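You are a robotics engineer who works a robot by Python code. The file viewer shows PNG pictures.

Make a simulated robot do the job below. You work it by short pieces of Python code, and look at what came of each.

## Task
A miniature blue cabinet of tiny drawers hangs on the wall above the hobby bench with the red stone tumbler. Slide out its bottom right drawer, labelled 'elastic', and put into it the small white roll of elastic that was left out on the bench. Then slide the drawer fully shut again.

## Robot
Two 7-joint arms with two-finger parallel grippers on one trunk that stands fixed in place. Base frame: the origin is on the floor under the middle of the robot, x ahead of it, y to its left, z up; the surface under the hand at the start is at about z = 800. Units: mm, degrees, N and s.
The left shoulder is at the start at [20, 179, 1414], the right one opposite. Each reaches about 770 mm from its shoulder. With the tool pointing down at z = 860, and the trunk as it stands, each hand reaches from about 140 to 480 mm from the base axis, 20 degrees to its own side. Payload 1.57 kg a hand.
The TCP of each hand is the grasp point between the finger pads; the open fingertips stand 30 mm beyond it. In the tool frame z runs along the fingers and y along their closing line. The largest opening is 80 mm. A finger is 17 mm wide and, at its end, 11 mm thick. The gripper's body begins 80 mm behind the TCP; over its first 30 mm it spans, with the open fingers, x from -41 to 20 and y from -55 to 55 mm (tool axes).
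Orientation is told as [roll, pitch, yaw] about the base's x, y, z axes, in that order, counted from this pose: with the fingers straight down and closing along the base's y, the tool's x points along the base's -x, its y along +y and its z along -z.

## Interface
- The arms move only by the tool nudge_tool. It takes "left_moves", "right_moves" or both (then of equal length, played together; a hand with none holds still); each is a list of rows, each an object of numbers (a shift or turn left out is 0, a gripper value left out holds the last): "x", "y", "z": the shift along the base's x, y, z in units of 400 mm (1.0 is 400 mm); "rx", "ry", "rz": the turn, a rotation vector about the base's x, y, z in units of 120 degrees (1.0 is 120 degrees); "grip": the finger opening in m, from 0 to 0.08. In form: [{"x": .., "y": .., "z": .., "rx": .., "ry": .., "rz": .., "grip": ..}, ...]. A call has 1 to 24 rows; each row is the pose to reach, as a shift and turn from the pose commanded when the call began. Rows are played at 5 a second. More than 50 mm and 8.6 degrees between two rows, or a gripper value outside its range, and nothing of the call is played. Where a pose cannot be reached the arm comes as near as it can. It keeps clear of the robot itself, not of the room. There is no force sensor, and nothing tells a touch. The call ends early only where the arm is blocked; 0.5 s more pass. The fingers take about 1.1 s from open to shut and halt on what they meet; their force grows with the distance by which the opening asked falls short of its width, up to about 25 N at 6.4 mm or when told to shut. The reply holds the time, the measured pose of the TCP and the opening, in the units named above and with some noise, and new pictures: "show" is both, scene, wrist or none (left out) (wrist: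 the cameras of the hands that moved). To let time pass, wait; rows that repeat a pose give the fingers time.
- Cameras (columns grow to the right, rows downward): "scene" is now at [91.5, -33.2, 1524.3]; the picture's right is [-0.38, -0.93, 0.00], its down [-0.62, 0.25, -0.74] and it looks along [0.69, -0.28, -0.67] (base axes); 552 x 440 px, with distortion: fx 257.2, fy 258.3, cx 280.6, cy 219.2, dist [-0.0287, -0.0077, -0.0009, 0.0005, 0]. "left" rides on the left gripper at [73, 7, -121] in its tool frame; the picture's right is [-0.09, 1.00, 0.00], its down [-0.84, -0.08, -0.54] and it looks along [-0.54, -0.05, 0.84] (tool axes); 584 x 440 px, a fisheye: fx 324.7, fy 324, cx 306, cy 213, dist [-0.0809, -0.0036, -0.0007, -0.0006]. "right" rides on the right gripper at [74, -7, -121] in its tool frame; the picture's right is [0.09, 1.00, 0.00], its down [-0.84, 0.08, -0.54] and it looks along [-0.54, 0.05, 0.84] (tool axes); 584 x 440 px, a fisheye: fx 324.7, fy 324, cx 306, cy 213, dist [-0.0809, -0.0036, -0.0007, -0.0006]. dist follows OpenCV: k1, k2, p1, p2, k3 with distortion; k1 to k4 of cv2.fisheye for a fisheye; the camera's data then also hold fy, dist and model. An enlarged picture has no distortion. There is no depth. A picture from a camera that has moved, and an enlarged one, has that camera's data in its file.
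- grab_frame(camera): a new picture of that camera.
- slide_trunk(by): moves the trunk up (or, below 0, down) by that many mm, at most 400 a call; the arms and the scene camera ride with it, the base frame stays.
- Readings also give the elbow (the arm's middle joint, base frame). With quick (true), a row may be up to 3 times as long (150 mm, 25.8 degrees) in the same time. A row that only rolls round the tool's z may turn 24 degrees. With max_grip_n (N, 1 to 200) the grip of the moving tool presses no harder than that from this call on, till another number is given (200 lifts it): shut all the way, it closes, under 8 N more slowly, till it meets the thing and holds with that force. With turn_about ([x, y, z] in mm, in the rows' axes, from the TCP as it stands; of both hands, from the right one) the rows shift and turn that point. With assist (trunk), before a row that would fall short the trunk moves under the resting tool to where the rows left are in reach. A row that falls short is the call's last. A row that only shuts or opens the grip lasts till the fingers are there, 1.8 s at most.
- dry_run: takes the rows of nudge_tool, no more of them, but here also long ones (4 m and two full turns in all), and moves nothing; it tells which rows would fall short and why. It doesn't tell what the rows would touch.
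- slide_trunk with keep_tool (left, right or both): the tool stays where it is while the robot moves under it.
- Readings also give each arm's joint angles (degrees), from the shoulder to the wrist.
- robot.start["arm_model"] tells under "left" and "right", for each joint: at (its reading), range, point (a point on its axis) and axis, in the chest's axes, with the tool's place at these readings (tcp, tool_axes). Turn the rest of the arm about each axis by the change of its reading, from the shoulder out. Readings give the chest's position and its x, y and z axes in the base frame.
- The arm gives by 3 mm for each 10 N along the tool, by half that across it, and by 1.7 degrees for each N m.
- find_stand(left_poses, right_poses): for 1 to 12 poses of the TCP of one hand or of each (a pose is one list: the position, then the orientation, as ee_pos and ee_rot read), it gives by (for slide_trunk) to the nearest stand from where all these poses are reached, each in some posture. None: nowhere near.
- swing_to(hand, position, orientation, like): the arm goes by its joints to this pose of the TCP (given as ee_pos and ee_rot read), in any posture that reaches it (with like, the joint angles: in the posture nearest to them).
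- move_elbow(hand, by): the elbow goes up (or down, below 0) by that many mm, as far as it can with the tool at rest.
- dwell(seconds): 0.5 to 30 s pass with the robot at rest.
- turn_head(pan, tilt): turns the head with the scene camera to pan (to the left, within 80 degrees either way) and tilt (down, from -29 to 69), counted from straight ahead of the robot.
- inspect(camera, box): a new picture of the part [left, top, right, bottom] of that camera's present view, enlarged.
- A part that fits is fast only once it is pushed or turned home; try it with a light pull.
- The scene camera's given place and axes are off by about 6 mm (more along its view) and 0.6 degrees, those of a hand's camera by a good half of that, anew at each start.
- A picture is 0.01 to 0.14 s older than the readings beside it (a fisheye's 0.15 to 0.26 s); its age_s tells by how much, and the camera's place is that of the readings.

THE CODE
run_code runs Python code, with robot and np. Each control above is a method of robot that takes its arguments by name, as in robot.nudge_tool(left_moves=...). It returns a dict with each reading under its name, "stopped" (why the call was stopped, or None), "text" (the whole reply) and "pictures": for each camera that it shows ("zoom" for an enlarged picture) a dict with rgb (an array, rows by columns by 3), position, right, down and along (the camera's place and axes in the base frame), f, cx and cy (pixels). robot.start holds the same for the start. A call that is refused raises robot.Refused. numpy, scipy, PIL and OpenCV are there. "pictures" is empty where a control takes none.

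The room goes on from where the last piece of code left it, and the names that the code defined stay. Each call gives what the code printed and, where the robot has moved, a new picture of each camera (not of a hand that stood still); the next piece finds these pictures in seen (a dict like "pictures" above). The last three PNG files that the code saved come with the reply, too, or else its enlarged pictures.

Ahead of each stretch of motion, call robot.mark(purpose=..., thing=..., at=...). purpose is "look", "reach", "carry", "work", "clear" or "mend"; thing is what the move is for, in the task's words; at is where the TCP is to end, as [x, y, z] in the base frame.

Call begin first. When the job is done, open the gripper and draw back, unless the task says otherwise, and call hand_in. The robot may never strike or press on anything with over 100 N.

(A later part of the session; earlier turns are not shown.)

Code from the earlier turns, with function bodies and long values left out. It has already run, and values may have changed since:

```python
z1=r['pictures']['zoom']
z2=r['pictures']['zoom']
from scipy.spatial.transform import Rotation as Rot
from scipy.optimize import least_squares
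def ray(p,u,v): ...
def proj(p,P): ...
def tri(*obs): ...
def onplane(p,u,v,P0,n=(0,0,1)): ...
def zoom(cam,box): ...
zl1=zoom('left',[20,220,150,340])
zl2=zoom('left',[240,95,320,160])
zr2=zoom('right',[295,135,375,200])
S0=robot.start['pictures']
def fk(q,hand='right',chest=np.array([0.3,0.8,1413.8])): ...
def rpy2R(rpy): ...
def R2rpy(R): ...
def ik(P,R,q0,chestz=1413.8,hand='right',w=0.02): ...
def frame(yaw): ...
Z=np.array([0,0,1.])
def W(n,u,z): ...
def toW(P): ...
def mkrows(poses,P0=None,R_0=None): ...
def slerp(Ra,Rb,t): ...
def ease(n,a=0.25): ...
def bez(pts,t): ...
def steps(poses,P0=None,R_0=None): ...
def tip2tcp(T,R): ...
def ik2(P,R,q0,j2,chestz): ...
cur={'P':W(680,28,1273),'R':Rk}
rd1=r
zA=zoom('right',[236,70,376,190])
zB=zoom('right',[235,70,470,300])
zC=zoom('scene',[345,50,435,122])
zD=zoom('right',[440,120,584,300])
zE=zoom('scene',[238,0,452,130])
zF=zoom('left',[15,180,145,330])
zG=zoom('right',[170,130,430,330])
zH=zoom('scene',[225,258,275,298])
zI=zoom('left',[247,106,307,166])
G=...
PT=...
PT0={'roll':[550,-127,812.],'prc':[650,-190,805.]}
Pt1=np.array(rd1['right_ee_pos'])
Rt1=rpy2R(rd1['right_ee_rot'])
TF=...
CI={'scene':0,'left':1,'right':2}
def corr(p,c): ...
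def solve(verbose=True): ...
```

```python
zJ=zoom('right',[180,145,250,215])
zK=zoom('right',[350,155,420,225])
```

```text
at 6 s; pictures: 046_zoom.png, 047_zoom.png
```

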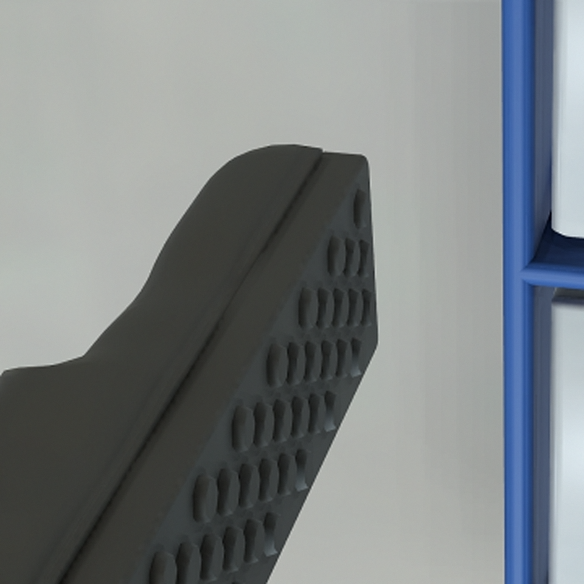

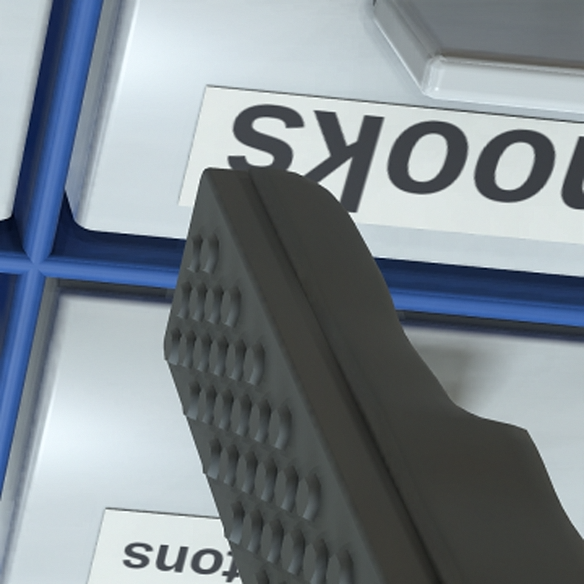

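```python
TF=[('right',zJ,Pt1,Rt1,lambda e:[e[0]+3.3,-40,30],(367,155),5),('right',zK,Pt1,Rt1,lambda e:[e[0]+3.3,40,30],(204,168),5),
    ('right',zJ,Pt1,Rt1,lambda e:[-e[0]-3.3,-40,30],(378,342),5),('right',zK,Pt1,Rt1,lambda e:[-e[0]-3.3,40,30],(164,358),5)]+TF[2:]
TF=TF[:6]+[(a,b,c,d,e,f,6) for a,b,c,d,e,f,g in TF[6:]]
CC,O,(yawf,cw,ch),XP=solve()
N,U=frame(yawf);print('O in wall frame',toW(O))
def cp(cam,p): return corr(p,CC[CI[cam]])
a=cp('right',zA)
# knob: front face corners seen from below (zA) and from the scene camera (zC)
print('knob front lower R',toW(tri((a,210,366),(cp('scene',zC),360,296))[0]))
print('knob front lower L',toW(tri((a,340,377),(cp('scene',zC),295,290))[0]))
print('knob front centre',toW(tri((a,275,380),(cp('scene',zC),328,286))[0]),tri((a,275,380),(cp('scene',zC),328,286))[1])
for nm,uv in dict(root_R=(217,323),root_L=(337,333),dBR=(77,226),dBL=(490,269),dTR=(75,466),dTL=(445,502)).items():
    print(nm,toW(onplane(a,*uv,O,N)))
print('back corner',toW(onplane(a,122,90,O[2]-1.5)),toW(onplane(a,48,198,O[2]-1.5)))
print('tool',toW(Pt1))
```

```text
right rms 1.19 [-0.62  0.45]
right rms 0.74 [-0.12 -0.42]
right rms 1.59 [ 0.01 -0.03]
right rms 0.52 [0.22 0.46]
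scene rms 1.53 [-0.93 -0.49]
scene rms 0.87 [-0.09  0.04]
left rms 1.05 [0.06 0.03]
scene rms 1.32 [0.48 0.2 ]
left rms 0.98 [-0.16  0.08]
roll scene [0.57 2.29]
roll left [-1.32 -2.19]
roll right [0.57 0.89]
roll scene [-0.57 -0.16]
roll left [-0.14  3.43]
prc scene [-0.7  -1.95]
prc left [-0.04 -2.89]
prc right [-1.41 -1.15]
prc left [1.16 1.3 ]
tool right [ 1.81 -4.03]
tool right [-0.21  7.17]
tool right [-1.48  0.98]
tool right [-4.06 -0.63]
tool right [ 0.23 -1.72]
tool right [0.1  1.86]
tool left [ 8.14 -2.49]
tool left [ 1.82 -3.7 ]
tool scene [ 0.32 10.66]
tool scene [-9.31  7.97]
cams [[-0.43  0.16 -4.27  0.22  0.35  0.02]
 [ 0.58 -1.33  6.34  0.16  0.31  0.11]
 [ 4.32  0.36 -6.56  0.32  0.46 -0.43]]
O [ 552.31 -581.57 1258.95] [0.89 1.05 0.58] yaw,w,h [-45.19  91.53  61.71] [0.15 0.39 0.26] e [  4.86  16.23  18.99 -84.86]
roll [ 537.97 -121.62  829.81] [3.51 1.46 5.83]
prc [ 564.45 -204.01  827.76] [3.88 1.71 7.15]
O in wall frame [ 801.84  -17.99 1258.95]
knob front lower R [ 776.55   15.17 1279.15]
knob front lower L [ 776.1    39.65 1278.65]
knob front centre [ 777.71   27.74 1281.09] [0.11 0.11]
root_R [ 801.84   15.31 1279.14]
root_L [ 801.84   40.35 1278.68]
dBR [ 801.84  -13.76 1262.38]
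dBL [ 801.84   69.55 1262.29]
dTR [ 801.84  -13.75 1314.69]
dTL [ 801.84   69.45 1314.99]
back corner [ 932.25  -20.19 1257.45] [ 801.31  -19.38 1257.45]
tool [ 678.74   25.9  1273.  ]
at 6 s; pictures: none, as the robot has not moved
```

```python
def go(poses,**kw):
    st=steps(poses);assert st[0]<=50 and st[1]<=8.6,st
    r=robot.nudge_tool(right_moves=mkrows(poses),**kw)
    cur['P'],cur['R']=poses[-1][0],poses[-1][1]
    P=np.array(r['right_ee_pos']);R=rpy2R(r['right_ee_rot'])
    print('stopped',r['stopped'],'| t',r['time_s'],'| wall',toW(P),'err',P-cur['P'],'rot err',np.degrees(Rot.from_matrix(R@cur['R'].T).as_rotvec()),'grip',r['right_grip_width'],'q',r['right_joint angles'],'chest',r.get('chest position'))
    return r
Rk=rpy2R([0,-90,yawf])
Pa=W(745,27.7,1281.5)
robot.mark(purpose='reach',thing="knob of the bottom right drawer 'elastic'",at=[float(x) for x in W(766,27.7,1281.5)])
P0=cur['P'];Ra=cur['R']
poses=[(bez([P0,W(710,27.7,1281.5),Pa],t),slerp(Ra,Rk,t),80-36*min(1,(i+1)/5)) for i,t in enumerate(ease(6,0.35))]
rd2=go(poses)
zL=zoom('right',[225,95,375,225])
zM=zoom('scene',[365,62,435,118])
zN=zoom('right',[215,70,480,320])
```

```text
stopped None | t 7.9 | wall [ 744.7    30.01 1281.9 ] err [1.43 1.84 0.4 ] rot err [-0.1  -0.03 -0.41] grip 44.1 q [45.1, 63.5, -42.6, 94.0, -15.3, -67.1, 82.8] chest [-0.1, 1.2, 1348.5]
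at 8 s; pictures: scene, right, 049_zoom.png, 050_zoom.png, 051_zoom.png
```

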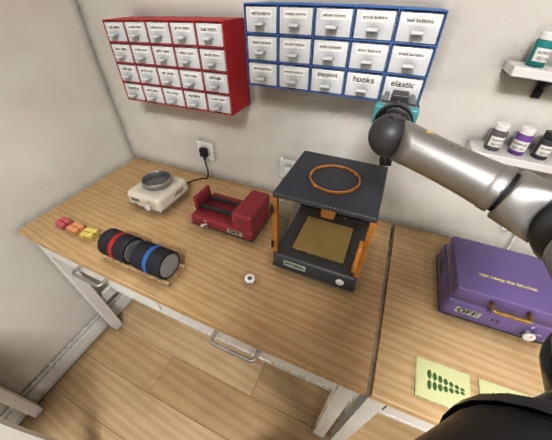

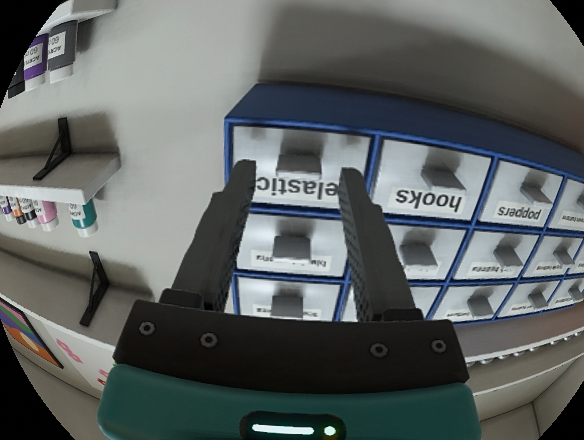

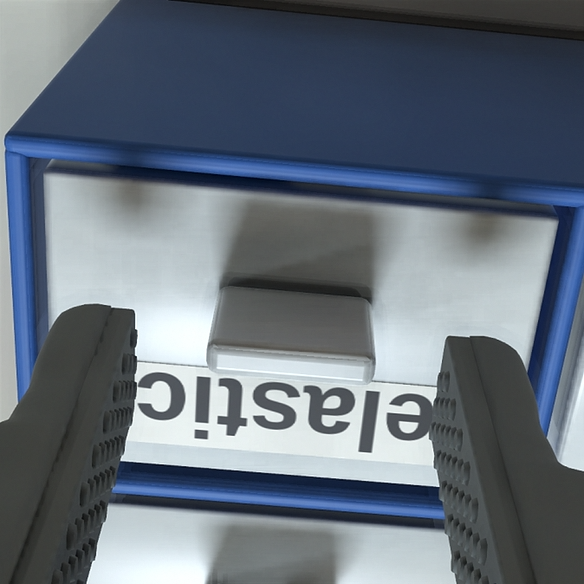

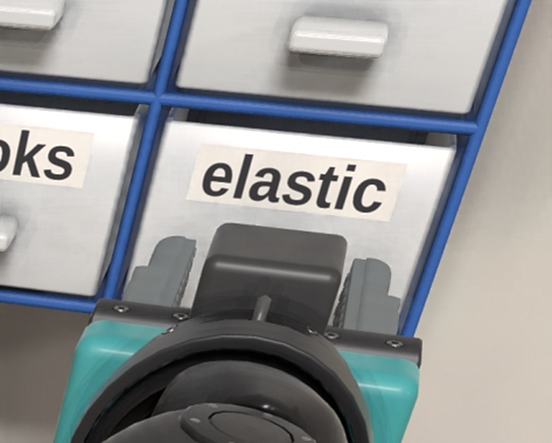

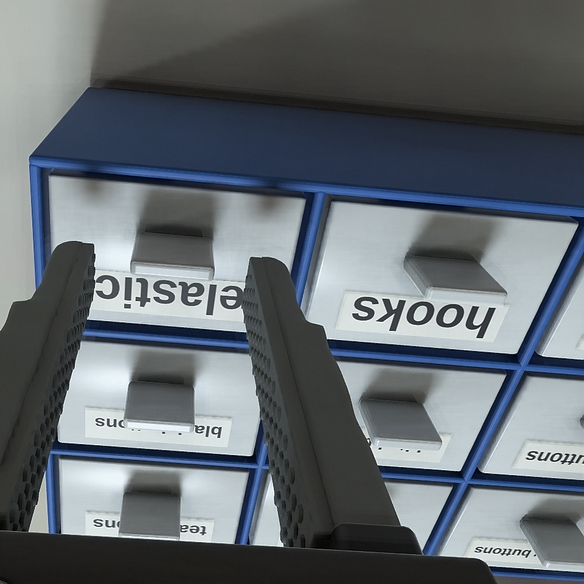

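```python
G+=[('right',zN,{(0,0):(35,161),(1,0):(323,188),(2,1):(524,366),(1,2):(257,464),(2,2):(465,481)}),
    ('right',zL,{(0,0):(16,145),(1,0):(581,199)})]
Pt2=np.array(rd2['right_ee_pos']);Rt2=rpy2R(rd2['right_ee_rot'])
TF+=[('right',zL,Pt2,Rt2,lambda e:[e[0]+3.3,-22,30],(134,310),3),('right',zL,Pt2,Rt2,lambda e:[e[0]+3.3,22,30],(446,336),3)]
CC,O,(yawf2,cw,ch),XP=solve()
print('O',toW(O))
a=cp('right',zA);b=cp('right',zL)
for nm,(p,q) in dict(frontR=((210,366),(208,348)),frontL=((340,377),(374,362)),rootR=((217,323),(221,286)),rootL=((337,333),(369,298))).items():
    X,e=tri((a,*p),(b,*q));print(nm,toW(X),e,'tool',Rt2.T@(X-Pt2))
for i in range(3):
    g=robot.grab_frame(camera='right');print(toW(np.array(g['right_ee_pos'])) if 'right_ee_pos' in g else g.keys())
```

```text
right rms 1.43 [0.17 1.33]
right rms 0.77 [ 0.28 -0.31]
right rms 1.51 [ 0.01 -0.28]
right rms 0.68 [0.69 0.62]
scene rms 1.53 [-0.71 -0.45]
scene rms 0.89 [-0.17  0.21]
left rms 1.1 [ 0.14 -0.01]
scene rms 1.39 [ 0.73 -0.04]
left rms 1.0 [-0.25  0.23]
right rms 4.38 [-5.99  1.34]
right rms 6.96 [-7.8  -4.77]
roll scene [0.21 2.3 ]
roll left [-1.22 -2.4 ]
roll right [-0.33 -0.33]
roll scene [-1.13 -0.77]
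roll left [-0.01  3.19]
prc scene [-1.16 -2.68]
prc left [ 0.02 -3.21]
prc right [-1.99 -1.26]
prc left [1.18 1.03]
tool right [-0.3  -7.11]
tool right [-0.25  2.28]
tool right [-3.18  2.25]
tool right [-4.86 -1.52]
tool right [ 0.34 -1.08]
tool right [0.26 1.17]
tool left [ 8.77 -3.71]
tool left [ 2.02 -4.83]
tool scene [ 1.79 13.21]
tool scene [-8.38 10.64]
tool right [4.02 0.32]
tool right [-1.24  2.39]
cams [[-1.23  0.23 -5.38  0.25  0.34 -0.01]
 [ 0.69 -0.86  4.3   0.2   0.4   0.  ]
 [ 3.9   0.44 -6.35  0.31  0.61 -0.29]]
O [ 553.49 -582.09 1259.62] [0.9  1.   0.55] yaw,w,h [-45.    91.79  61.79] [0.15 0.39 0.25] e [  5.02  11.83  20.32 -82.01]
roll [ 536.28 -120.26  833.15] [3.38 1.4  5.78]
prc [ 562.5  -202.22  832.1 ] [3.91 1.7  7.44]
O [ 803.04  -17.52 1259.62]
frontR [ 780.45   16.57 1281.  ] [1.13 1.13] tool [  0.96 -13.18  35.85]
frontL [ 771.     40.84 1276.72] [0.91 0.91] tool [ 5.21 11.02 26.22]
rootR [ 799.72   16.98 1278.87] [1.25 1.25] tool [  3.12 -12.64  55.11]
rootL [ 787.68   40.49 1274.  ] [0.86 0.86] tool [ 7.96 10.79 42.9 ]
dict_keys(['stopped', 'text', 'taken', 'pictures'])
dict_keys(['stopped', 'text', 'taken', 'pictures'])
dict_keys(['stopped', 'text', 'taken', 'pictures'])
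at 8 s; pictures: none, as the robot has not moved
```

```python
for i in range(4):
    g=robot.grab_frame(camera='right')['pictures']['right'];print(toW(g['position']),g['along']*100)
print(toW(zL['position']),toW(zN['position']),toW(zA['position']),toW(zB['position']))
# local fit: grid + knob from the two right-camera stands, stand 2 free by ~1 mm
K1={'fR':(210,366),'fL':(340,377),'rR':(217,323),'rL':(337,333)};K2={'fR':(208,348),'fL':(374,362),'rR':(221,286),'rL':(369,298)}
def shifted(p,d):
    q=dict(p);q['position']=p['position']+d[:3];Rr=Rot.from_rotvec(np.radians(d[3:])).as_matrix()
    for k in ('right','down','along'): q[k]=Rr@p[k]
    return q
def f(x,show=False):
    O_=x[:3];yw,w,h=x[3:6];d=x[6:12];kn=x[12:16];n_,u_=frame(yw);res=[]
    for cam,p,dd in G:
        if cam!='right': continue
        c=cp(cam,p)
        if p is zL or p is zN: c=shifted(c,d)
        rr=proj(c,[O_+i*w*u_+j*h*Z for i,j in dd])-np.array(list(dd.values()));res+=list(rr.ravel()/1.5)
        if show: print(rr.std(),rr.mean(0))
    kp={'fR':(-kn[0],-1),'fL':(-kn[0],1),'rR':(0,-1),'rL':(0,1)}
    for c,K in ((cp('right',zA),K1),(shifted(cp('right',zL),d),K2)):
        rr=proj(c,[O_+kp[k][0]*n_+(kn[3]+kp[k][1]*kn[1]/2)*u_+kn[2]*Z for k in K])-np.array(list(K.values()));res+=list(rr.ravel()/2)
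        if show: print('k',rr.ravel())
    return np.r_[res,d[:3]/1.2,d[3:]/.25]
s=least_squares(f,np.r_[O,-45.2,91.5,61.7,np.zeros(6),25,25,20,45.7]);f(s.x,True)
print(toW(s.x[:3]),s.x[3:6],'d',toW(s.x[6:9]),s.x[9:12],'knob',s.x[12:],np.sqrt(np.diag(np.linalg.inv(s.jac.T@s.jac))))
```

```text
[ 626.71   22.19 1208.8 ] [ 62.51 -56.25  54.12]
[ 626.71   22.19 1208.8 ] [ 62.51 -56.25  54.12]
[ 626.71   22.19 1208.8 ] [ 62.51 -56.25  54.12]
[ 626.71   22.19 1208.8 ] [ 62.51 -56.25  54.12]
[ 626.71   22.19 1208.8 ] [ 626.71   22.19 1208.8 ] [ 560.75   18.08 1200.4 ] [ 560.75   18.08 1200.4 ]
1.372345368545925 [-0.94  0.47]
0.6999313199146605 [-0.16 -0.65]
1.521109533611459 [ 0.32 -0.28]
0.6172144715555863 [0.17 0.23]
1.9315742168914003 [-1.49  0.58]
2.3706450150356524 [2.23 0.18]
k [ 0.56 -0.24  1.16  1.69  0.35  0.21  0.01  2.29]
k [-0.14 -0.71 -0.55 -0.26 -0.39 -1.79 -0.68 -0.54]
[ 818.42  -20.23 1263.33] [-44.95  97.49  65.6 ] d [ 0.1  -0.08 -0.78] [ 0.6  -0.32 -0.27] knob [26.72 26.67 21.47 48.96] [3.13 4.37 1.34 0.07 1.99 1.34 0.99 0.92 0.64 0.15 0.15 0.16 0.89 0.62
 0.5  1.01]
at 8 s; pictures: none, as the robot has not moved
```

```python
def stand_key(cam,p): return (cam,)+tuple(np.round(p['position'],1))
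KN=[('right',zA,K1),('right',zL,K2)]
def solve2(bench_sd=6,verbose=False,camsd=1.0):
    names=list(PT)
    keys=sorted({stand_key(c,p) for c,p,_ in G}|{stand_key(o[0],o[1]) for v in PT.values() for o in v});ki={k:i for i,k in enumerate(keys)};nk=len(keys)
    def unpack(x): return x[:18].reshape(3,6),x[18:21],x[21:24],x[24:28],x[28:32],x[32:32+6*nk].reshape(-1,6),x[32+6*nk:].reshape(-1,3)
    def f(x,show=False):
        C,O_,(yw,w,h),e,kn,D,X=unpack(x);n_,u_=frame(yw);res=[]
        def cam_(cam,p): return shifted(corr(p,C[CI[cam]]),D[ki[stand_key(cam,p)]])
        for cam,p,d in G:
            rr=proj(cam_(cam,p),[O_+i*w*u_+j*h*Z for i,j in d])-np.array(list(d.values()));res+=list(rr.ravel()/max(1.2,p['f']/700))
            if show: print(cam,'rms',rr.std().round(2),rr.mean(0))
        kp={'fR':(-kn[0],-1),'fL':(-kn[0],1),'rR':(0,-1),'rL':(0,1)}
        for cam,p,K in KN:
            rr=proj(cam_(cam,p),[O_+kp[k][0]*n_+(kn[3]+kp[k][1]*kn[1]/2)*u_+kn[2]*Z for k in K])-np.array(list(K.values()));res+=list(rr.ravel()/2)
        for k,nm in enumerate(names):
            for cam,p,u,v in PT[nm]:
                rr=proj(cam_(cam,p),X[k])[0]-(u,v);res+=list(rr/2.5)
                if show: print(nm,cam,rr)
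        for cam,p,Pt,Rt,fn,uv,sg in TF:
            c=corr(p,C[CI[cam]]) if cam=='right' else cam_(cam,p)
            rr=proj(c,Pt+Rt@np.array(fn(e)))[0]-uv;res+=list(rr/(sg*1.5))
            if show: print('tool',cam,rr)
        sg=np.array([[4,4,8,.4,.4,.4],[2.2,2.2,4.5,.25,.25,.25],[2.2,2.2,4.5,.25,.25,.25]])*camsd
        res+=list((C/sg).ravel())+[(e[0]-5.2)/1,(e[1]-20)/5,(e[3]+80)/10,(X[0][2]-813)/bench_sd]+list((D/np.array([.8,.8,.8,.15,.15,.15])).ravel())
        return np.array(res)
    x0=np.r_[np.zeros(18),561,-596,1255,-45.2,93,62,5,20,20,-80,25,25,20,46,np.zeros(6*nk),np.ravel([PT0[k] for k in names])]
    s=least_squares(f,x0);x=s.x
    if verbose: f(x,True)
    sd=np.sqrt(np.diag(np.linalg.inv(s.jac.T@s.jac)))
    C,O_,g,e,kn,D,X=unpack(x)
    print('cost',s.cost,'cams',C);print('O',toW(O_),sd[18:21],'yaw,w,h',g,sd[21:24],'e',e,'knob',kn,'knob u,z',toW(O_)[1]+kn[3],O_[2]+kn[2])
    for k in keys: print(k[0],k[3],toW(D[ki[k]][:3]),D[ki[k]][3:])
    print(X)
    return C,O_,g,kn,dict(zip(names,X))
_=solve2(100)
CC,O,(yawf2,cw,ch),kn,XP=solve2(6,True)
```

```text
cost 103.316925847205 cams [[ 0.1   0.22 -4.76  0.25  0.24 -0.11]
 [ 0.89 -0.56  6.3   0.03  0.27  0.04]
 [ 4.79  0.47 -6.56  0.31  0.27 -0.09]]
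O [ 804.45  -16.83 1259.42] [1.15 1.36 0.76] yaw,w,h [-44.99  91.86  61.8 ] [0.16 0.47 0.31] e [  5.02  17.63  18.52 -85.88] knob [25.04 25.08 20.25 46.08] knob u,z 29.245139198200548 1279.679698985073
left 1638.1 [ 0.1   0.17 -0.33] [ 0.06 -0.04  0.  ]
left 1703.3 [-0.14 -0.05  0.12] [0.03 0.04 0.04]
right 1678.4 [0.09 0.03 0.06] [-0.02 -0.06 -0.02]
right 1200.4 [0.99 0.26 0.62] [-0.15  0.36  0.12]
right 1208.8 [-1.23 -0.34 -1.23] [ 0.23 -0.14 -0.1 ]
scene 1459.1 [ 0.05  0.13 -0.02] [-0.04  0.01  0.  ]
scene 1524.3 [-0.08 -0.15  0.05] [-0.01 -0.03 -0.02]
[[ 542.94 -122.44  823.25]
 [ 570.3  -205.84  819.99]]
right rms 1.43 [-0.83  0.51]
right rms 0.72 [-0.18 -0.53]
right rms 1.44 [ 0.12 -0.08]
right rms 0.62 [0.19 0.33]
scene rms 1.54 [-0.57 -0.53]
scene rms 0.87 [0.04 0.  ]
left rms 1.11 [-0.   -0.02]
scene rms 1.32 [-0.06 -0.05]
left rms 0.92 [0.06 0.09]
right rms 1.63 [-0.98  0.62]
right rms 3.5 [ 2.69 -0.45]
roll scene [0.75 1.86]
roll left [-0.49 -0.17]
roll right [0.94 0.62]
roll scene [-0.11  0.41]
roll left [-0.51  1.8 ]
prc scene [-0.36 -1.49]
prc left [ 0.6  -1.03]
prc right [-1.41 -0.18]
prc left [ 0.72 -0.34]
tool right [ 1.18 -3.99]
tool right [-0.49  0.49]
tool right [-0.47  4.82]
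tool right [-3.86 -3.08]
tool right [ 0.29 -0.95]
tool right [0.19 0.96]
tool left [ 6.91 -5.29]
tool left [ 0.84 -6.49]
tool scene [ 2.96 13.91]
tool scene [-7.22 11.83]
tool right [4.33 1.34]
tool right [-1.42  1.98]
cost 103.97491328279904 cams [[ 0.4   0.23 -6.09  0.21  0.19 -0.13]
 [ 1.45 -0.37  5.87 -0.01  0.27  0.08]
 [ 4.81  0.45 -6.69  0.31  0.27 -0.09]]
O [ 804.75  -16.88 1259.38] [1.14 1.34 0.76] yaw,w,h [-44.98  92.03  61.91] [0.16 0.45 0.29] e [  5.03  17.68  18.53 -85.96] knob [25.09 25.12 20.29 46.16] knob u,z 29.28299883068896 1279.6728915142396
left 1638.1 [ 0.07  0.21 -0.32] [ 0.07 -0.04 -0.  ]
left 1703.3 [-0.15 -0.03  0.14] [0.03 0.03 0.03]
right 1678.4 [ 0.14 -0.    0.06] [-0.05 -0.06 -0.04]
right 1200.4 [0.93 0.23 0.55] [-0.15  0.37  0.14]
right 1208.8 [-1.19 -0.32 -1.29] [ 0.24 -0.14 -0.09]
scene 1459.1 [ 0.03  0.11 -0.  ] [-0.03  0.01  0.01]
scene 1524.3 [-0.07 -0.14  0.04] [-0.01 -0.03 -0.02]
[[ 545.78 -122.39  817.62]
 [ 572.87 -206.3   815.14]]
at 8 s; pictures: none, as the robot has not moved
```

```python
N2,U2=frame(-45.0)
Rk=rpy2R([0,-90,-44.9])
P0=cur['P'];Ra=cur['R'];Pg=P0+24*N2+np.array([0,0,0.5])
poses=[(P0+(Pg-P0)*t,slerp(Ra,Rk,t),g) for t,g in zip(ease(4,0.4),(44,42,39,36))]+[(Pg,Rk,0)]
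rd3=go(poses,max_grip_n=14)
zO=zoom('right',[225,110,375,240])
```

```text
stopped None | t 9.9 | wall [ 768.6    28.96 1281.5 ] err [ 0.56  1.11 -0.5 ] rot err [-0.1  0.  -0.1] grip 25.7 q [47.2, 61.5, -42.3, 86.9, -15.7, -61.2, 81.9] chest [0.1, 1.5, 1348.5]
at 10 s; pictures: scene, right, 061_zoom.png
```

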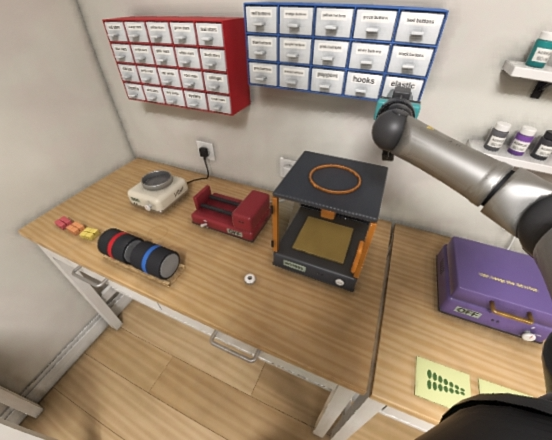

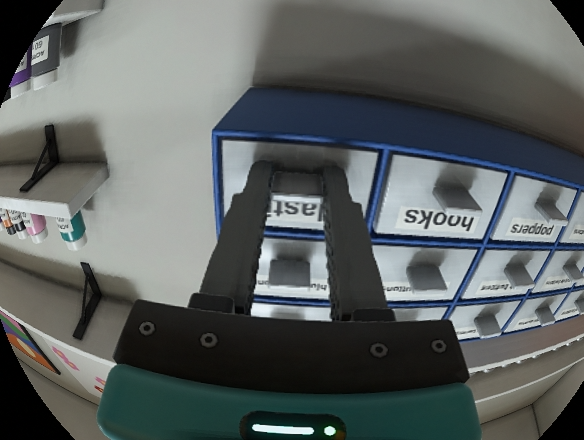

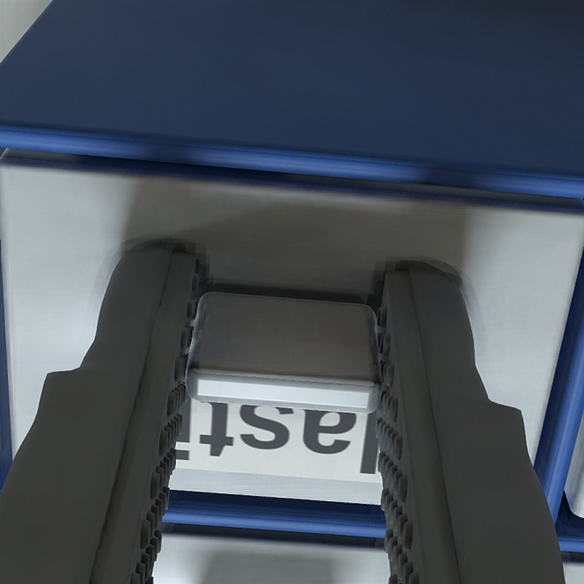

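```python
P0=cur['P'];Pp=P0-78*N2
robot.mark(purpose='work',thing="bottom right drawer 'elastic': slide it out",at=[float(x) for x in Pp])
rd4=go([(P0+(Pp-P0)*t,Rk,None) for t in ease(10,0.3)])
zP=zoom('right',[205,70,405,270])
zQ=zoom('scene',[360,60,450,132])
zR=zoom('left',[20,210,130,320])
```

```text
stopped None | t 12.3 | wall [ 689.83   27.85 1281.4 ] err [-0.59  1.06 -0.6 ] rot err [-0.1  -0.02 -0.1 ] grip 25.7 q [38.8, 67.7, -40.7, 108.7, -15.0, -77.3, 84.1] chest [-0.3, 1.3, 1348.5]
at 12 s; pictures: scene, right, 064_zoom.png, 065_zoom.png, 066_zoom.png
```

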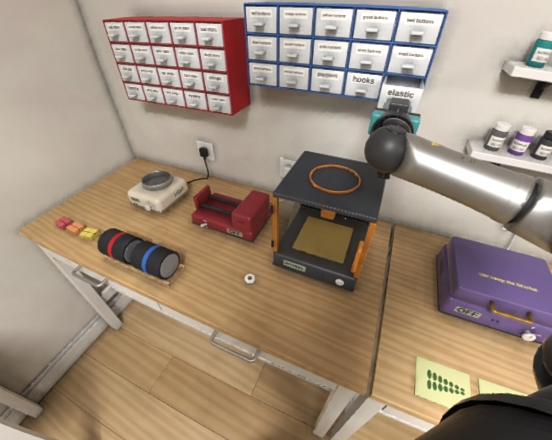

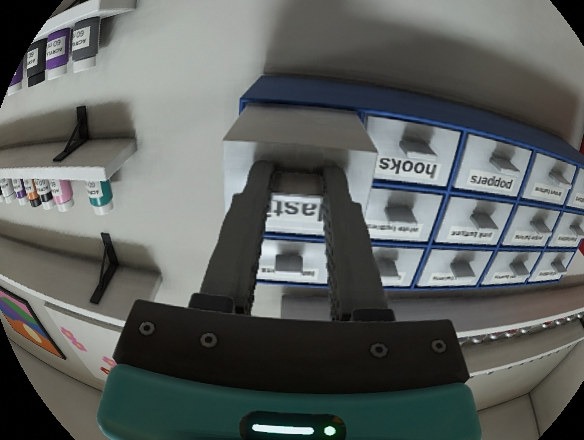

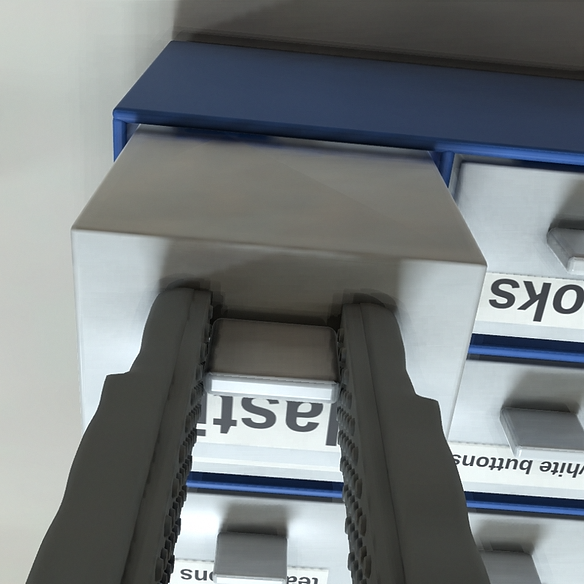

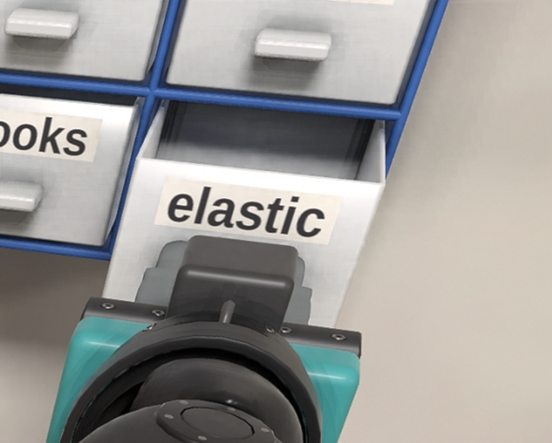

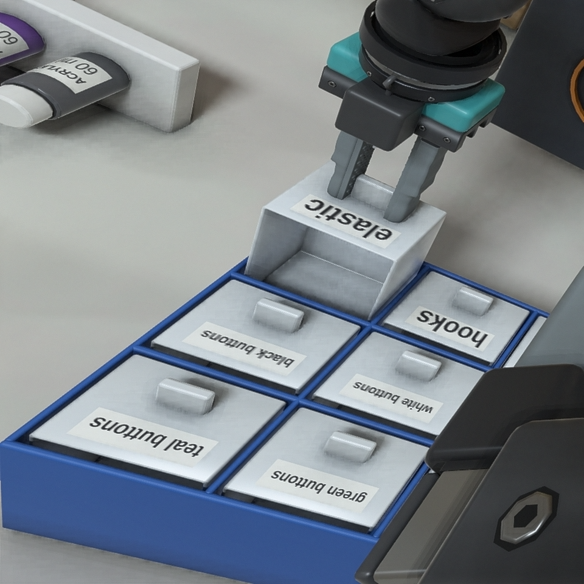

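```python
G+=[('right',zP,{(0,0):(119,115),(1,0):(450,147)}),
    ('scene',zQ,{(0,1):(396,113),(1,1):(151,91)}),
    ('left',zR,{(0,1):(153,347) }),]
G=G[:-1]+[('left',zR,{(1,1):(369,326),(0,2):(131,348),(1,2):(301,401),(0,3):(4,446),(1,3):(210,499),(1,0):(424,264)})]
CC,O,(yawf2,cw,ch),kn,XP=solve2(6)
sc=cp('scene',S0['scene']);lf=cp('left',S0['left']);rt=cp('right',S0['right'])
for o in [((sc,382,185),(lf,108,199)),((sc,270,217),(rt,302,223)),((sc,305,169),(rt,233,275))]:
    X,e=tri(*o);print('printer top',toW(X),e)
print(toW(onplane(sc,370,237,1080)),toW(onplane(sc,270,217,1080)),toW(XP['prc']),toW(XP['roll']))
TILT=36
Rr=rpy2R([0,-TILT,0])
roll=XP['roll'].copy()
Tpre=np.array([roll[0]-45,roll[1],900.]);Ppre=tip2tcp(Tpre,Rr)
P0=cur['P'];Ra=cur['R']
ctrl=[P0,P0-150*N2,W(400,270,1230),Ppre]
ts=ease(23,0.25)
sm=lambda t:(lambda x:x*x*(3-2*x))(np.clip(t,0,1))
poses=[(P0,Ra,52)]+[(bez(ctrl,t),slerp(Ra,Rr,sm((t-0.04)/0.92)),52+6*t) for t in ts]
print(steps(poses))
HP=np.array([[x,y,z] for x,y,z in [(9,40,30),(-9,40,30),(9,-40,30),(-9,-40,30),(-41,55,-80),(-41,-55,-80),(20,55,-80),(20,-55,-80),(100,25,-110),(100,-35,-110),(45,0,-210),(-45,0,-210)]],float)
for p in poses:
    pts=np.array([toW(p[0]+p[1]@h) for h in HP])
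    d=np.linalg.norm(np.maximum(0,np.maximum(np.array([535,-20,790])-pts,pts-np.array([900,280,1095]))),axis=1).min()
    print(toW(p[0]).round(0),'printer gap',round(d),'max n',pts[:,0].max().round(0))
print(robot.dry_run(right_moves=mkrows(poses))['text'])
print(robot.dry_run(right_moves=mkrows(poses[1:]+[(tip2tcp(np.array([roll[0]+6,roll[1],808.]),Rr),Rr)]))['text'])
```

```text
cost 128.67250835113038 cams [[-0.82  0.66 -7.48  0.23  0.24 -0.09]
 [ 0.02 -0.73  4.53 -0.19  0.49  0.2 ]
 [ 4.86  0.48 -6.84  0.31  0.25 -0.08]]
O [ 804.63  -16.77 1259.73] [1.1  1.3  0.71] yaw,w,h [-45.    92.2   62.02] [0.16 0.44 0.29] e [  5.03  17.97  18.46 -86.25] knob [25.1  25.16 20.31 46.25] knob u,z 29.47992673298678 1280.0441108674463
left 1638.1 [-0.03  0.32 -0.16] [-0.02  0.03  0.06]
left 1637.6 [ 0.21 -0.34 -0.24] [ 0.26 -0.22 -0.1 ]
left 1703.3 [-0.18  0.02  0.24] [-0.06  0.1   0.08]
right 1678.4 [0.16 0.06 0.09] [-0.03 -0.1  -0.03]
right 1200.4 [0.61 0.42 0.76] [-0.18  0.37  0.14]
right 1209.1 [ 0.46 -0.27 -0.45] [ 0.09  0.02 -0.03]
right 1208.8 [-1.4  -0.17 -1.07] [ 0.2  -0.14 -0.08]
scene 1459.1 [ 0.09  0.2  -0.02] [-0.03  0.01  0.03]
scene 1459.7 [-0.12 -0.13  0.01] [-0.01  0.02 -0.06]
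scene 1524.3 [-0.05 -0.07  0.05] [-0.   -0.05  0.01]
[[ 548.07 -121.67  814.37]
 [ 575.65 -206.08  811.23]]
printer top [ 803.95    8.12 1086.22] [1.69 1.69]
printer top [ 566.38  269.2  1054.57] [5.71 5.71]
printer top [ 784.18  250.5  1097.55] [2.33 2.33]
[ 572.04    7.41 1080.  ] [ 543.25  262.94 1080.  ] [551.88 263.19 811.23] [472.57 303.1  814.37]
(np.float64(39.86474340600281), np.float64(6.521340532270185))
[ 691.   28. 1282.] printer gap 87 max n 721.0
[ 689.   28. 1282.] printer gap 87 max n 719.0
[ 682.   28. 1282.] printer gap 87 max n 712.0
[ 671.   29. 1282.] printer gap 87 max n 701.0
[ 655.   32. 1281.] printer gap 86 max n 685.0
[ 635.   38. 1279.] printer gap 87 max n 666.0
[ 611.   48. 1276.] printer gap 95 max n 644.0
[ 587.   62. 1270.] printer gap 110 max n 621.0
[ 564.   79. 1263.] printer gap 128 max n 600.0
[ 542.   97. 1253.] printer gap 139 max n 581.0
[ 521.  116. 1241.] printer gap 124 max n 562.0
[ 502.  137. 1226.] printer gap 110 max n 545.0
[ 484.  157. 1208.] printer gap 96 max n 529.0
[ 469.  178. 1187.] printer gap 77 max n 514.0
[ 455.  197. 1163.] printer gap 62 max n 502.0
[ 444.  214. 1135.] printer gap 53 max n 491.0
[ 435.  230. 1103.] printer gap 53 max n 482.0
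[ 429.  243. 1067.] printer gap 60 max n 475.0
[ 425.  252. 1028.] printer gap 63 max n 472.0
[425. 257. 993.] printer gap 64 max n 471.0
[426. 259. 964.] printer gap 63 max n 472.0
[427. 259. 942.] printer gap 62 max n 473.0
[428. 259. 929.] printer gap 61 max n 474.0
[428. 259. 924.] printer gap 61 max n 474.0
every row is in reach
every row is in reach
at 12 s; pictures: scene
```

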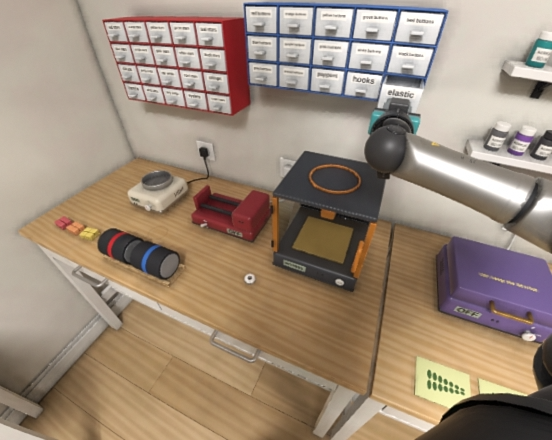

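```python
robot.mark(purpose='clear',thing="knob of the drawer 'elastic'",at=[float(x) for x in cur['P']])
rd5=go(poses[:1])
zS=zoom('right',[205,70,405,270])
```

```text
stopped None | t 13.0 | wall [ 690.47   28.77 1281.2 ] err [ 0.51  1.26 -0.8 ] rot err [-0.09  0.04  0.  ] grip 51.7 q [38.8, 67.5, -40.8, 108.5, -15.1, -77.2, 84.1] chest [-0.2, 1.1, 1348.4]
at 13 s; pictures: scene, right, 072_zoom.png
```

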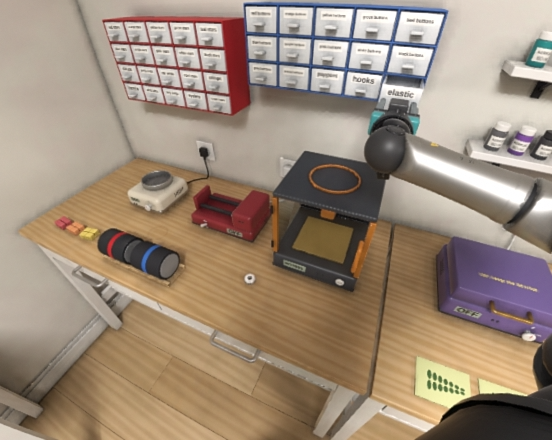

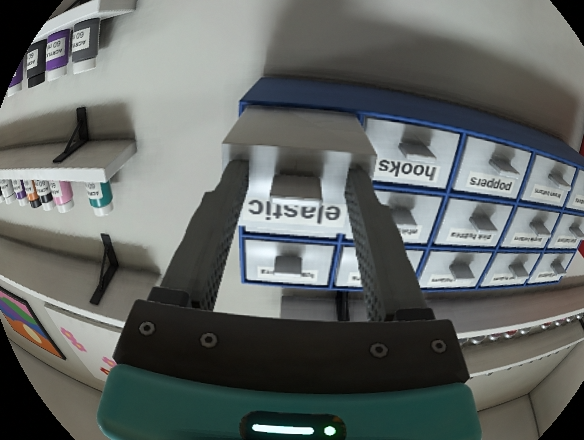

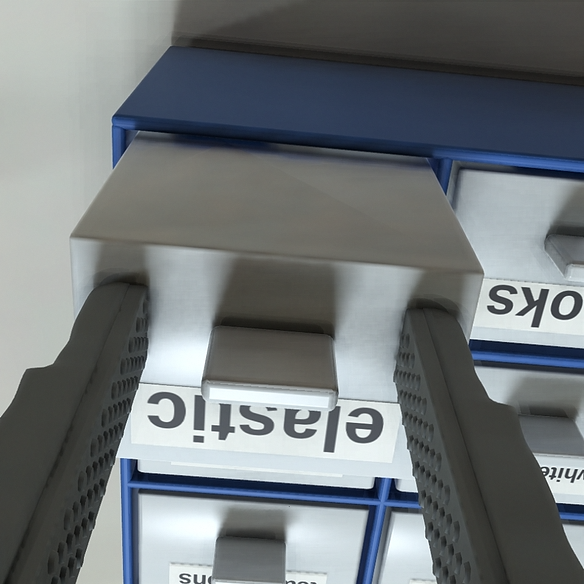

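```python
robot.mark(purpose='reach',thing="small white roll of elastic",at=[float(x) for x in tip2tcp(np.array([roll[0]+6,roll[1],808.]),Rr)])
rd6=go(poses[1:])
g=rd6['pictures'].get('right') if rd6['pictures'] else None
g=robot.grab_frame(camera='right')['pictures']['right']
u,v=proj(cp('right',g),roll)[0];print(u,v)
zT=zoom('right',[int(u-50),int(v-50),int(u+50),int(v+50)])
zU=zoom('scene',[360,60,450,132])
zV=zoom('left',[40,215,115,290])
```

```text
stopped None | t 18.1 | wall [428.84 258.2  927.1 ] err [-0.04 -0.63  2.83] rot err [-0.24  0.2  -0.08] grip 57.5 q [32.2, 31.1, -58.6, 92.3, 13.6, -64.1, 56.7] chest [-0.3, 1.2, 1347.6]
302.2755033889953 107.94560277667706
at 18 s; pictures: scene, right, 076_zoom.png, 077_zoom.png, 078_zoom.png
```

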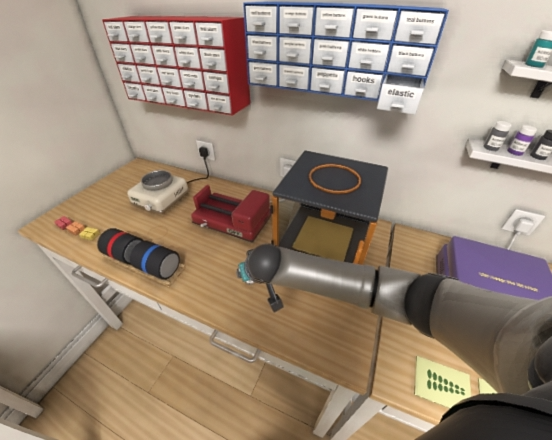

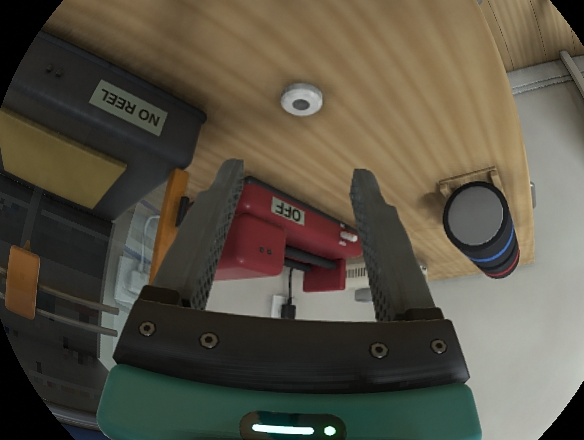

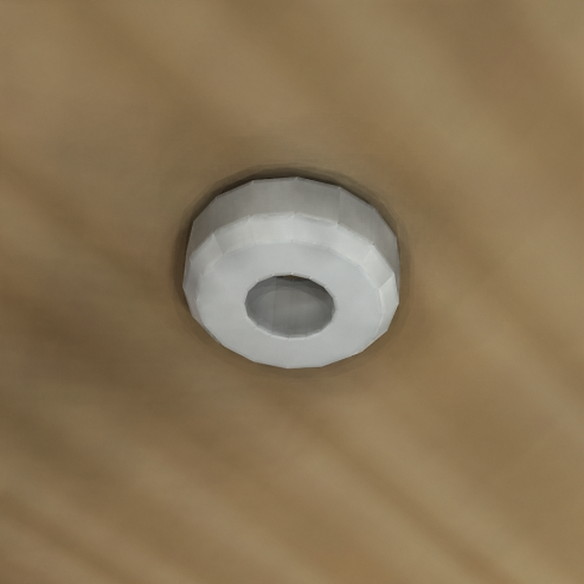

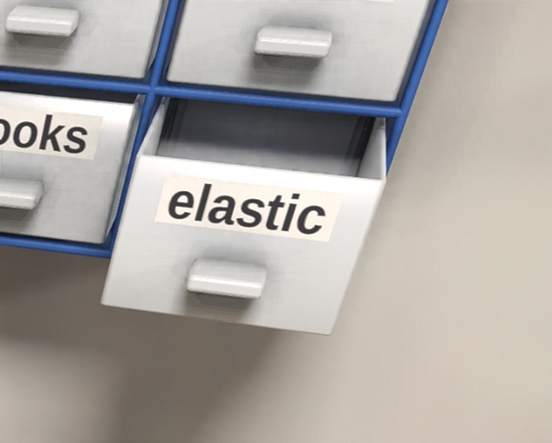

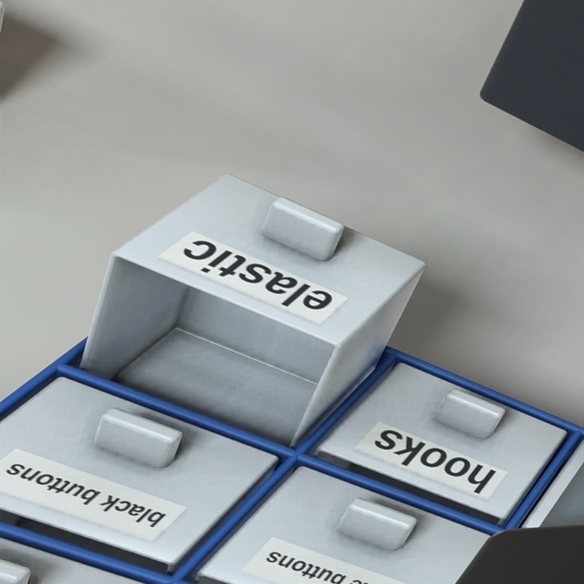

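```python
PT['roll'].append(('right',zT,290,306))
CC,O,(yawf2,cw,ch),kn,XP=solve2(100)
print(XP)
c=cp('right',zT)
for zz in (808,812,816,820):
    ctr=onplane(c,290,306,zz)
    # near side: bottom edge at (297,177), chamfer start (293,212), top edge (291,243); far top edge (295,368)
    D=np.linalg.norm(onplane(c,184,275,zz-4)-onplane(c,400,285,zz-4))
    hb=onplane(c,297,177,ctr-np.array([D/2,0,0]),(1,0,0));hc=onplane(c,293,212,ctr-np.array([D/2,0,0]),(1,0,0))
    print(zz,ctr,'D',D,'bottom',hb[2]-zz,'chamfer',hc[2]-zz)
for o in [(cp('left',zI),299,308),(cp('left',zl2),292,322),(cp('scene',zH),274,217),(cp('right',zr2),288,309)]:
    print(tri((c,290,306),o))
```

```text
cost 129.2858478136223 cams [[ 0.02  0.73 -7.97  0.21  0.19 -0.14]
 [ 0.26 -0.72  4.78 -0.22  0.47  0.23]
 [ 4.87  0.47 -6.86  0.3   0.24 -0.08]]
O [ 804.7   -16.82 1259.69] [1.1  1.28 0.71] yaw,w,h [-44.98  92.24  62.04] [0.15 0.38 0.25] e [  5.03  17.98  18.46 -86.28] knob [25.11 25.18 20.32 46.27] knob u,z 29.45208240303919 1280.0138733061367
left 1638.1 [-0.04  0.34 -0.17] [-0.02  0.03  0.06]
left 1637.6 [ 0.19 -0.34 -0.23] [ 0.26 -0.22 -0.1 ]
left 1703.3 [-0.17  0.03  0.21] [-0.06  0.1   0.07]
right 1678.4 [ 0.22 -0.    0.08] [-0.08 -0.1  -0.05]
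right 980.7 [-0.04  0.24  0.16] [ 0.02 -0.03  0.02]
right 1200.4 [0.59 0.32 0.72] [-0.17  0.38  0.15]
right 1209.1 [ 0.47 -0.29 -0.49] [ 0.1   0.03 -0.04]
right 1208.8 [-1.39 -0.21 -1.12] [ 0.2  -0.14 -0.08]
scene 1459.1 [ 0.08  0.16 -0.  ] [-0.03  0.02  0.04]
scene 1459.7 [-0.12 -0.13  0.  ] [-0.    0.02 -0.06]
scene 1524.3 [-0.03 -0.06  0.03] [-0.01 -0.05  0.01]
[[ 550.18 -122.26  809.99]
 [ 577.51 -206.94  807.58]]
{'roll': array([ 550.18, -122.26,  809.99]), 'prc': array([ 577.51, -206.94,  807.58])}
808 [ 551.85 -122.65  808.  ] D 34.48746134931541 bottom -9.490527215001407 chamfer -2.6483134511698836
812 [ 547.21 -122.68  812.  ] D 33.718289450398466 bottom -9.265303158040183 chamfer -2.5794951206006544
816 [ 542.58 -122.72  816.  ] D 32.949117551481535 bottom -9.040079101079073 chamfer -2.5106767900314253
820 [ 537.95 -122.76  820.  ] D 32.17994565256459 bottom -8.814855044117849 chamfer -2.441858459462196
(array([ 549.79, -122.44,  809.71]), array([0.23, 0.23]))
(array([ 552.81, -122.3 ,  807.07]), array([0.35, 0.35]))
(array([ 551.97, -122.64,  807.88]), array([0.01, 0.01]))
(array([ 546.21, -122.09,  813.11]), array([0.64, 0.64]))
at 18 s; pictures: none, as the robot has not moved
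```

```python
roll=XP['roll'].copy()
corner=Rr@np.array([8.5,0,30])
Pgr=np.array([roll[0]-1.5,roll[1],803.5])-corner
robot.mark(purpose='reach',thing="small white roll of elastic",at=[float(x) for x in Pgr])
P0=cur['P']
poses=[(bez([P0,Pgr+np.array([-10,0,40]),Pgr],t),Rr,57-7*t) for t in ease(8,0.35)]
rd7=go(poses)
print(rd7['right_ee_pos'],Pgr)
zW=zoom('right',[225,120,375,240])
```

```text
stopped None | t 20.0 | wall [465.35 294.95 832.9 ] err [-0.73 -0.04  0.13] rot err [ 0.16 -0.   -0.18] grip 50.6 q [36.2, 15.8, -59.5, 52.8, 12.9, -39.8, 50.8] chest [-0.2, 1.1, 1347.6]
[537.2, -122.3, 832.9] [ 537.93 -122.26  832.77]
at 20 s; pictures: scene, right, 081_zoom.png
```

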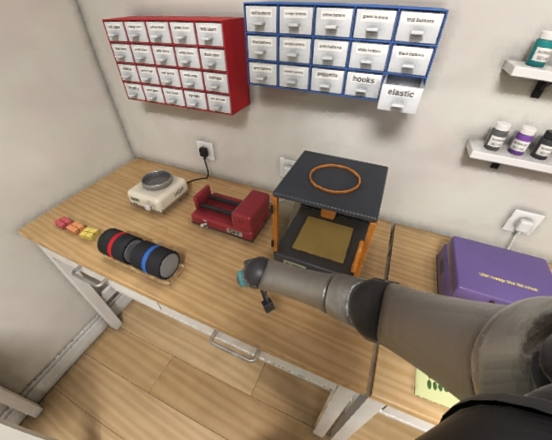

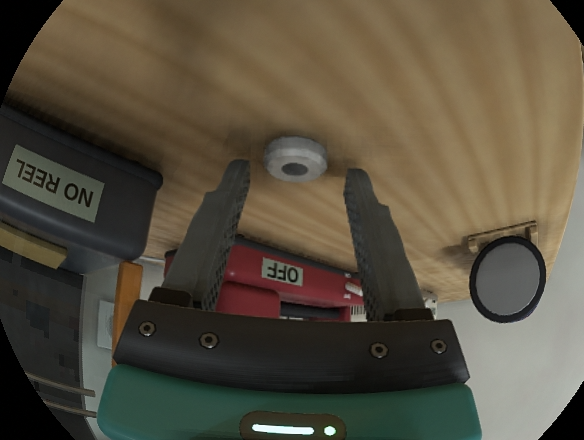

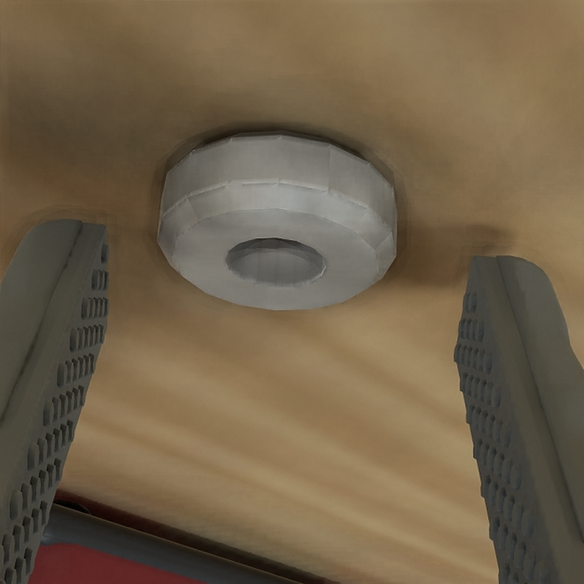

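```python
c2=cp('right',zW);Pt7=np.array(rd7['right_ee_pos']);Rt7=rpy2R(rd7['right_ee_rot'])
X,e=tri((cp('right',zT),290,306),(c2,276,262));print(X,e)
for o in [(cp('left',zI),299,308),(cp('left',zl2),292,322),(cp('scene',zH),274,217),(cp('right',zr2),288,309)]:
    print(tri((c2,276,262),o))
print('pad corners',Pt7+Rt7@np.array([8.5,-25.3,30]),Pt7+Rt7@np.array([8.5,25.3,30]),proj(c2,[Pt7+Rt7@np.array([8.3,-25.3,30]),Pt7+Rt7@np.array([8.3,25.3,30])]))
for zz in (806,808,810,812):
    ctr=onplane(c2,276,262,zz);D=np.linalg.norm(onplane(c2,159,225,zz-3.5)-onplane(c2,398,245,zz-3.5))
    D1=np.linalg.norm(onplane(cp('right',zT),184,275,zz-3.5)-onplane(cp('right',zT),400,285,zz-3.5))
    print(zz,ctr,D,D1,onplane(c2,280,133,ctr-np.array([D/2,0,0]),(1,0,0))[2])
```

```text
[ 556.38 -123.19  804.1 ] [0.59 0.59]
(array([ 550.73, -123.18,  807.13]), array([0.67, 0.67]))
(array([ 553.31, -122.96,  805.67]), array([0.86, 0.86]))
(array([ 553.89, -123.4 ,  805.37]), array([0.42, 0.42]))
(array([ 547.88, -122.4 ,  809.21]), array([1.51, 1.51]))
pad corners [ 547.88 -147.55  803.56] [548.04 -96.95 803.7 ] [[110.67 216.44]
 [465.5  247.76]]
806 [ 552.99 -123.82  806.  ] 34.72062323311233 34.77590081140927 795.9764959799863
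808 [ 549.41 -123.86  808.  ] 33.93582141463463 34.3913148619508 798.2237642849731
810 [ 545.82 -123.9   810.  ] 33.1510195961569 34.00672891249232 800.4710325899598
812 [ 542.23 -123.94  812.  ] 32.366217777679196 33.622142963033845 802.7183008949464
at 20 s; pictures: none, as the robot has not moved
```

```python
def tp(rd): return np.array(rd['right_ee_pos']),rpy2R(rd['right_ee_rot'])
obs=[(zJ,rd1,[(367,155)],[-1]),(zK,rd1,[(204,168)],[1]),(zL,rd2,[(134,310),(446,336)],[-1,1]),(zO,rd3,[(196,254),(386,270)],[-1,1]),(zS,rd5,[(148,287),(403,310)],[-1,1]),(zW,rd7,[(105,224),(471,256)],[-1,1])]
for z_,rd,uvs,sg in obs:
    Pt,Rt=tp(rd);c=cp('right',z_)
    print(rd['right_grip_width'],'cam in tool',Rt.T@(z_['position']-Pt),[Rt.T@(onplane(c,*uv,Pt+30*Rt[:,2],Rt[:,2])-Pt) for uv in uvs])
zX=zoom('right',[205,148,265,208]);zY=zoom('right',[330,155,390,215])
```

```text
80.1 cam in tool [  72.4    -7.82 -118.11] [array([  8.  , -40.15,  30.  ])]
80.1 cam in tool [  72.4    -7.82 -118.11] [array([ 8.35, 40.06, 30.  ])]
44.1 cam in tool [  72.93   -8.6  -118.04] [array([  8.47, -22.64,  30.  ]), array([ 8.64, 22.17, 30.  ])]
25.7 cam in tool [  72.07   -7.26 -119.59] [array([  7.55, -12.52,  30.  ]), array([ 7.61, 14.59, 30.  ])]
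51.7 cam in tool [  72.73   -7.1  -119.35] [array([  7.54, -25.79,  30.  ]), array([ 7.38, 26.09, 30.  ])]
50.6 cam in tool [  72.57   -8.06 -121.24] [array([  7.08, -26.09,  30.  ]), array([ 7.1, 26.3, 30. ])]
at 20 s; pictures: 083_zoom.png, 084_zoom.png
```

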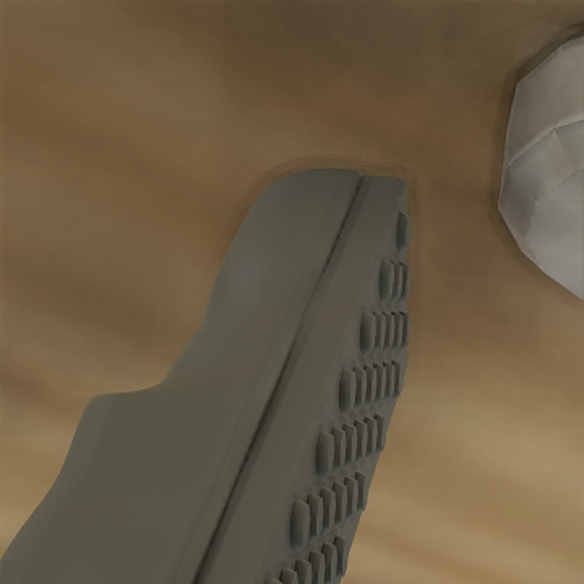

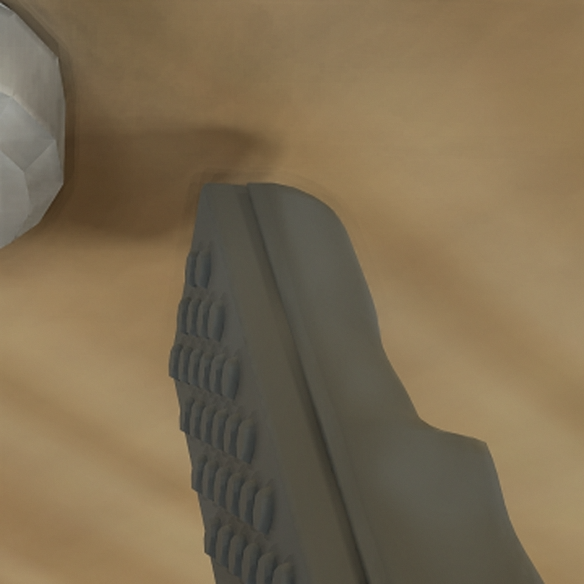

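```python
P0=cur['P'];Pgr=P0+np.array([1.5,-1.4,-5.0])
robot.mark(purpose='reach',thing="small white roll of elastic",at=[float(x) for x in Pgr])
rd8=go([(P0+(Pgr-P0)*0.6,Rr,47),(Pgr,Rr,43),(Pgr,Rr,0)],max_grip_n=10)
print(rd8['right_ee_pos'])
zW2=zoom('right',[245,125,350,220])
```

```text
stopped None | t 21.6 | wall [466.61 296.51 828.7 ] err [-0.23  1.56  0.93] rot err [-0.08 -0.2  -0.06] grip 33.1 q [36.5, 15.0, -59.6, 50.6, 12.6, -38.4, 50.5] chest [-0.4, 1.2, 1347.6]
[539.2, -122.1, 828.7]
at 22 s; pictures: scene, right, 086_zoom.png
```

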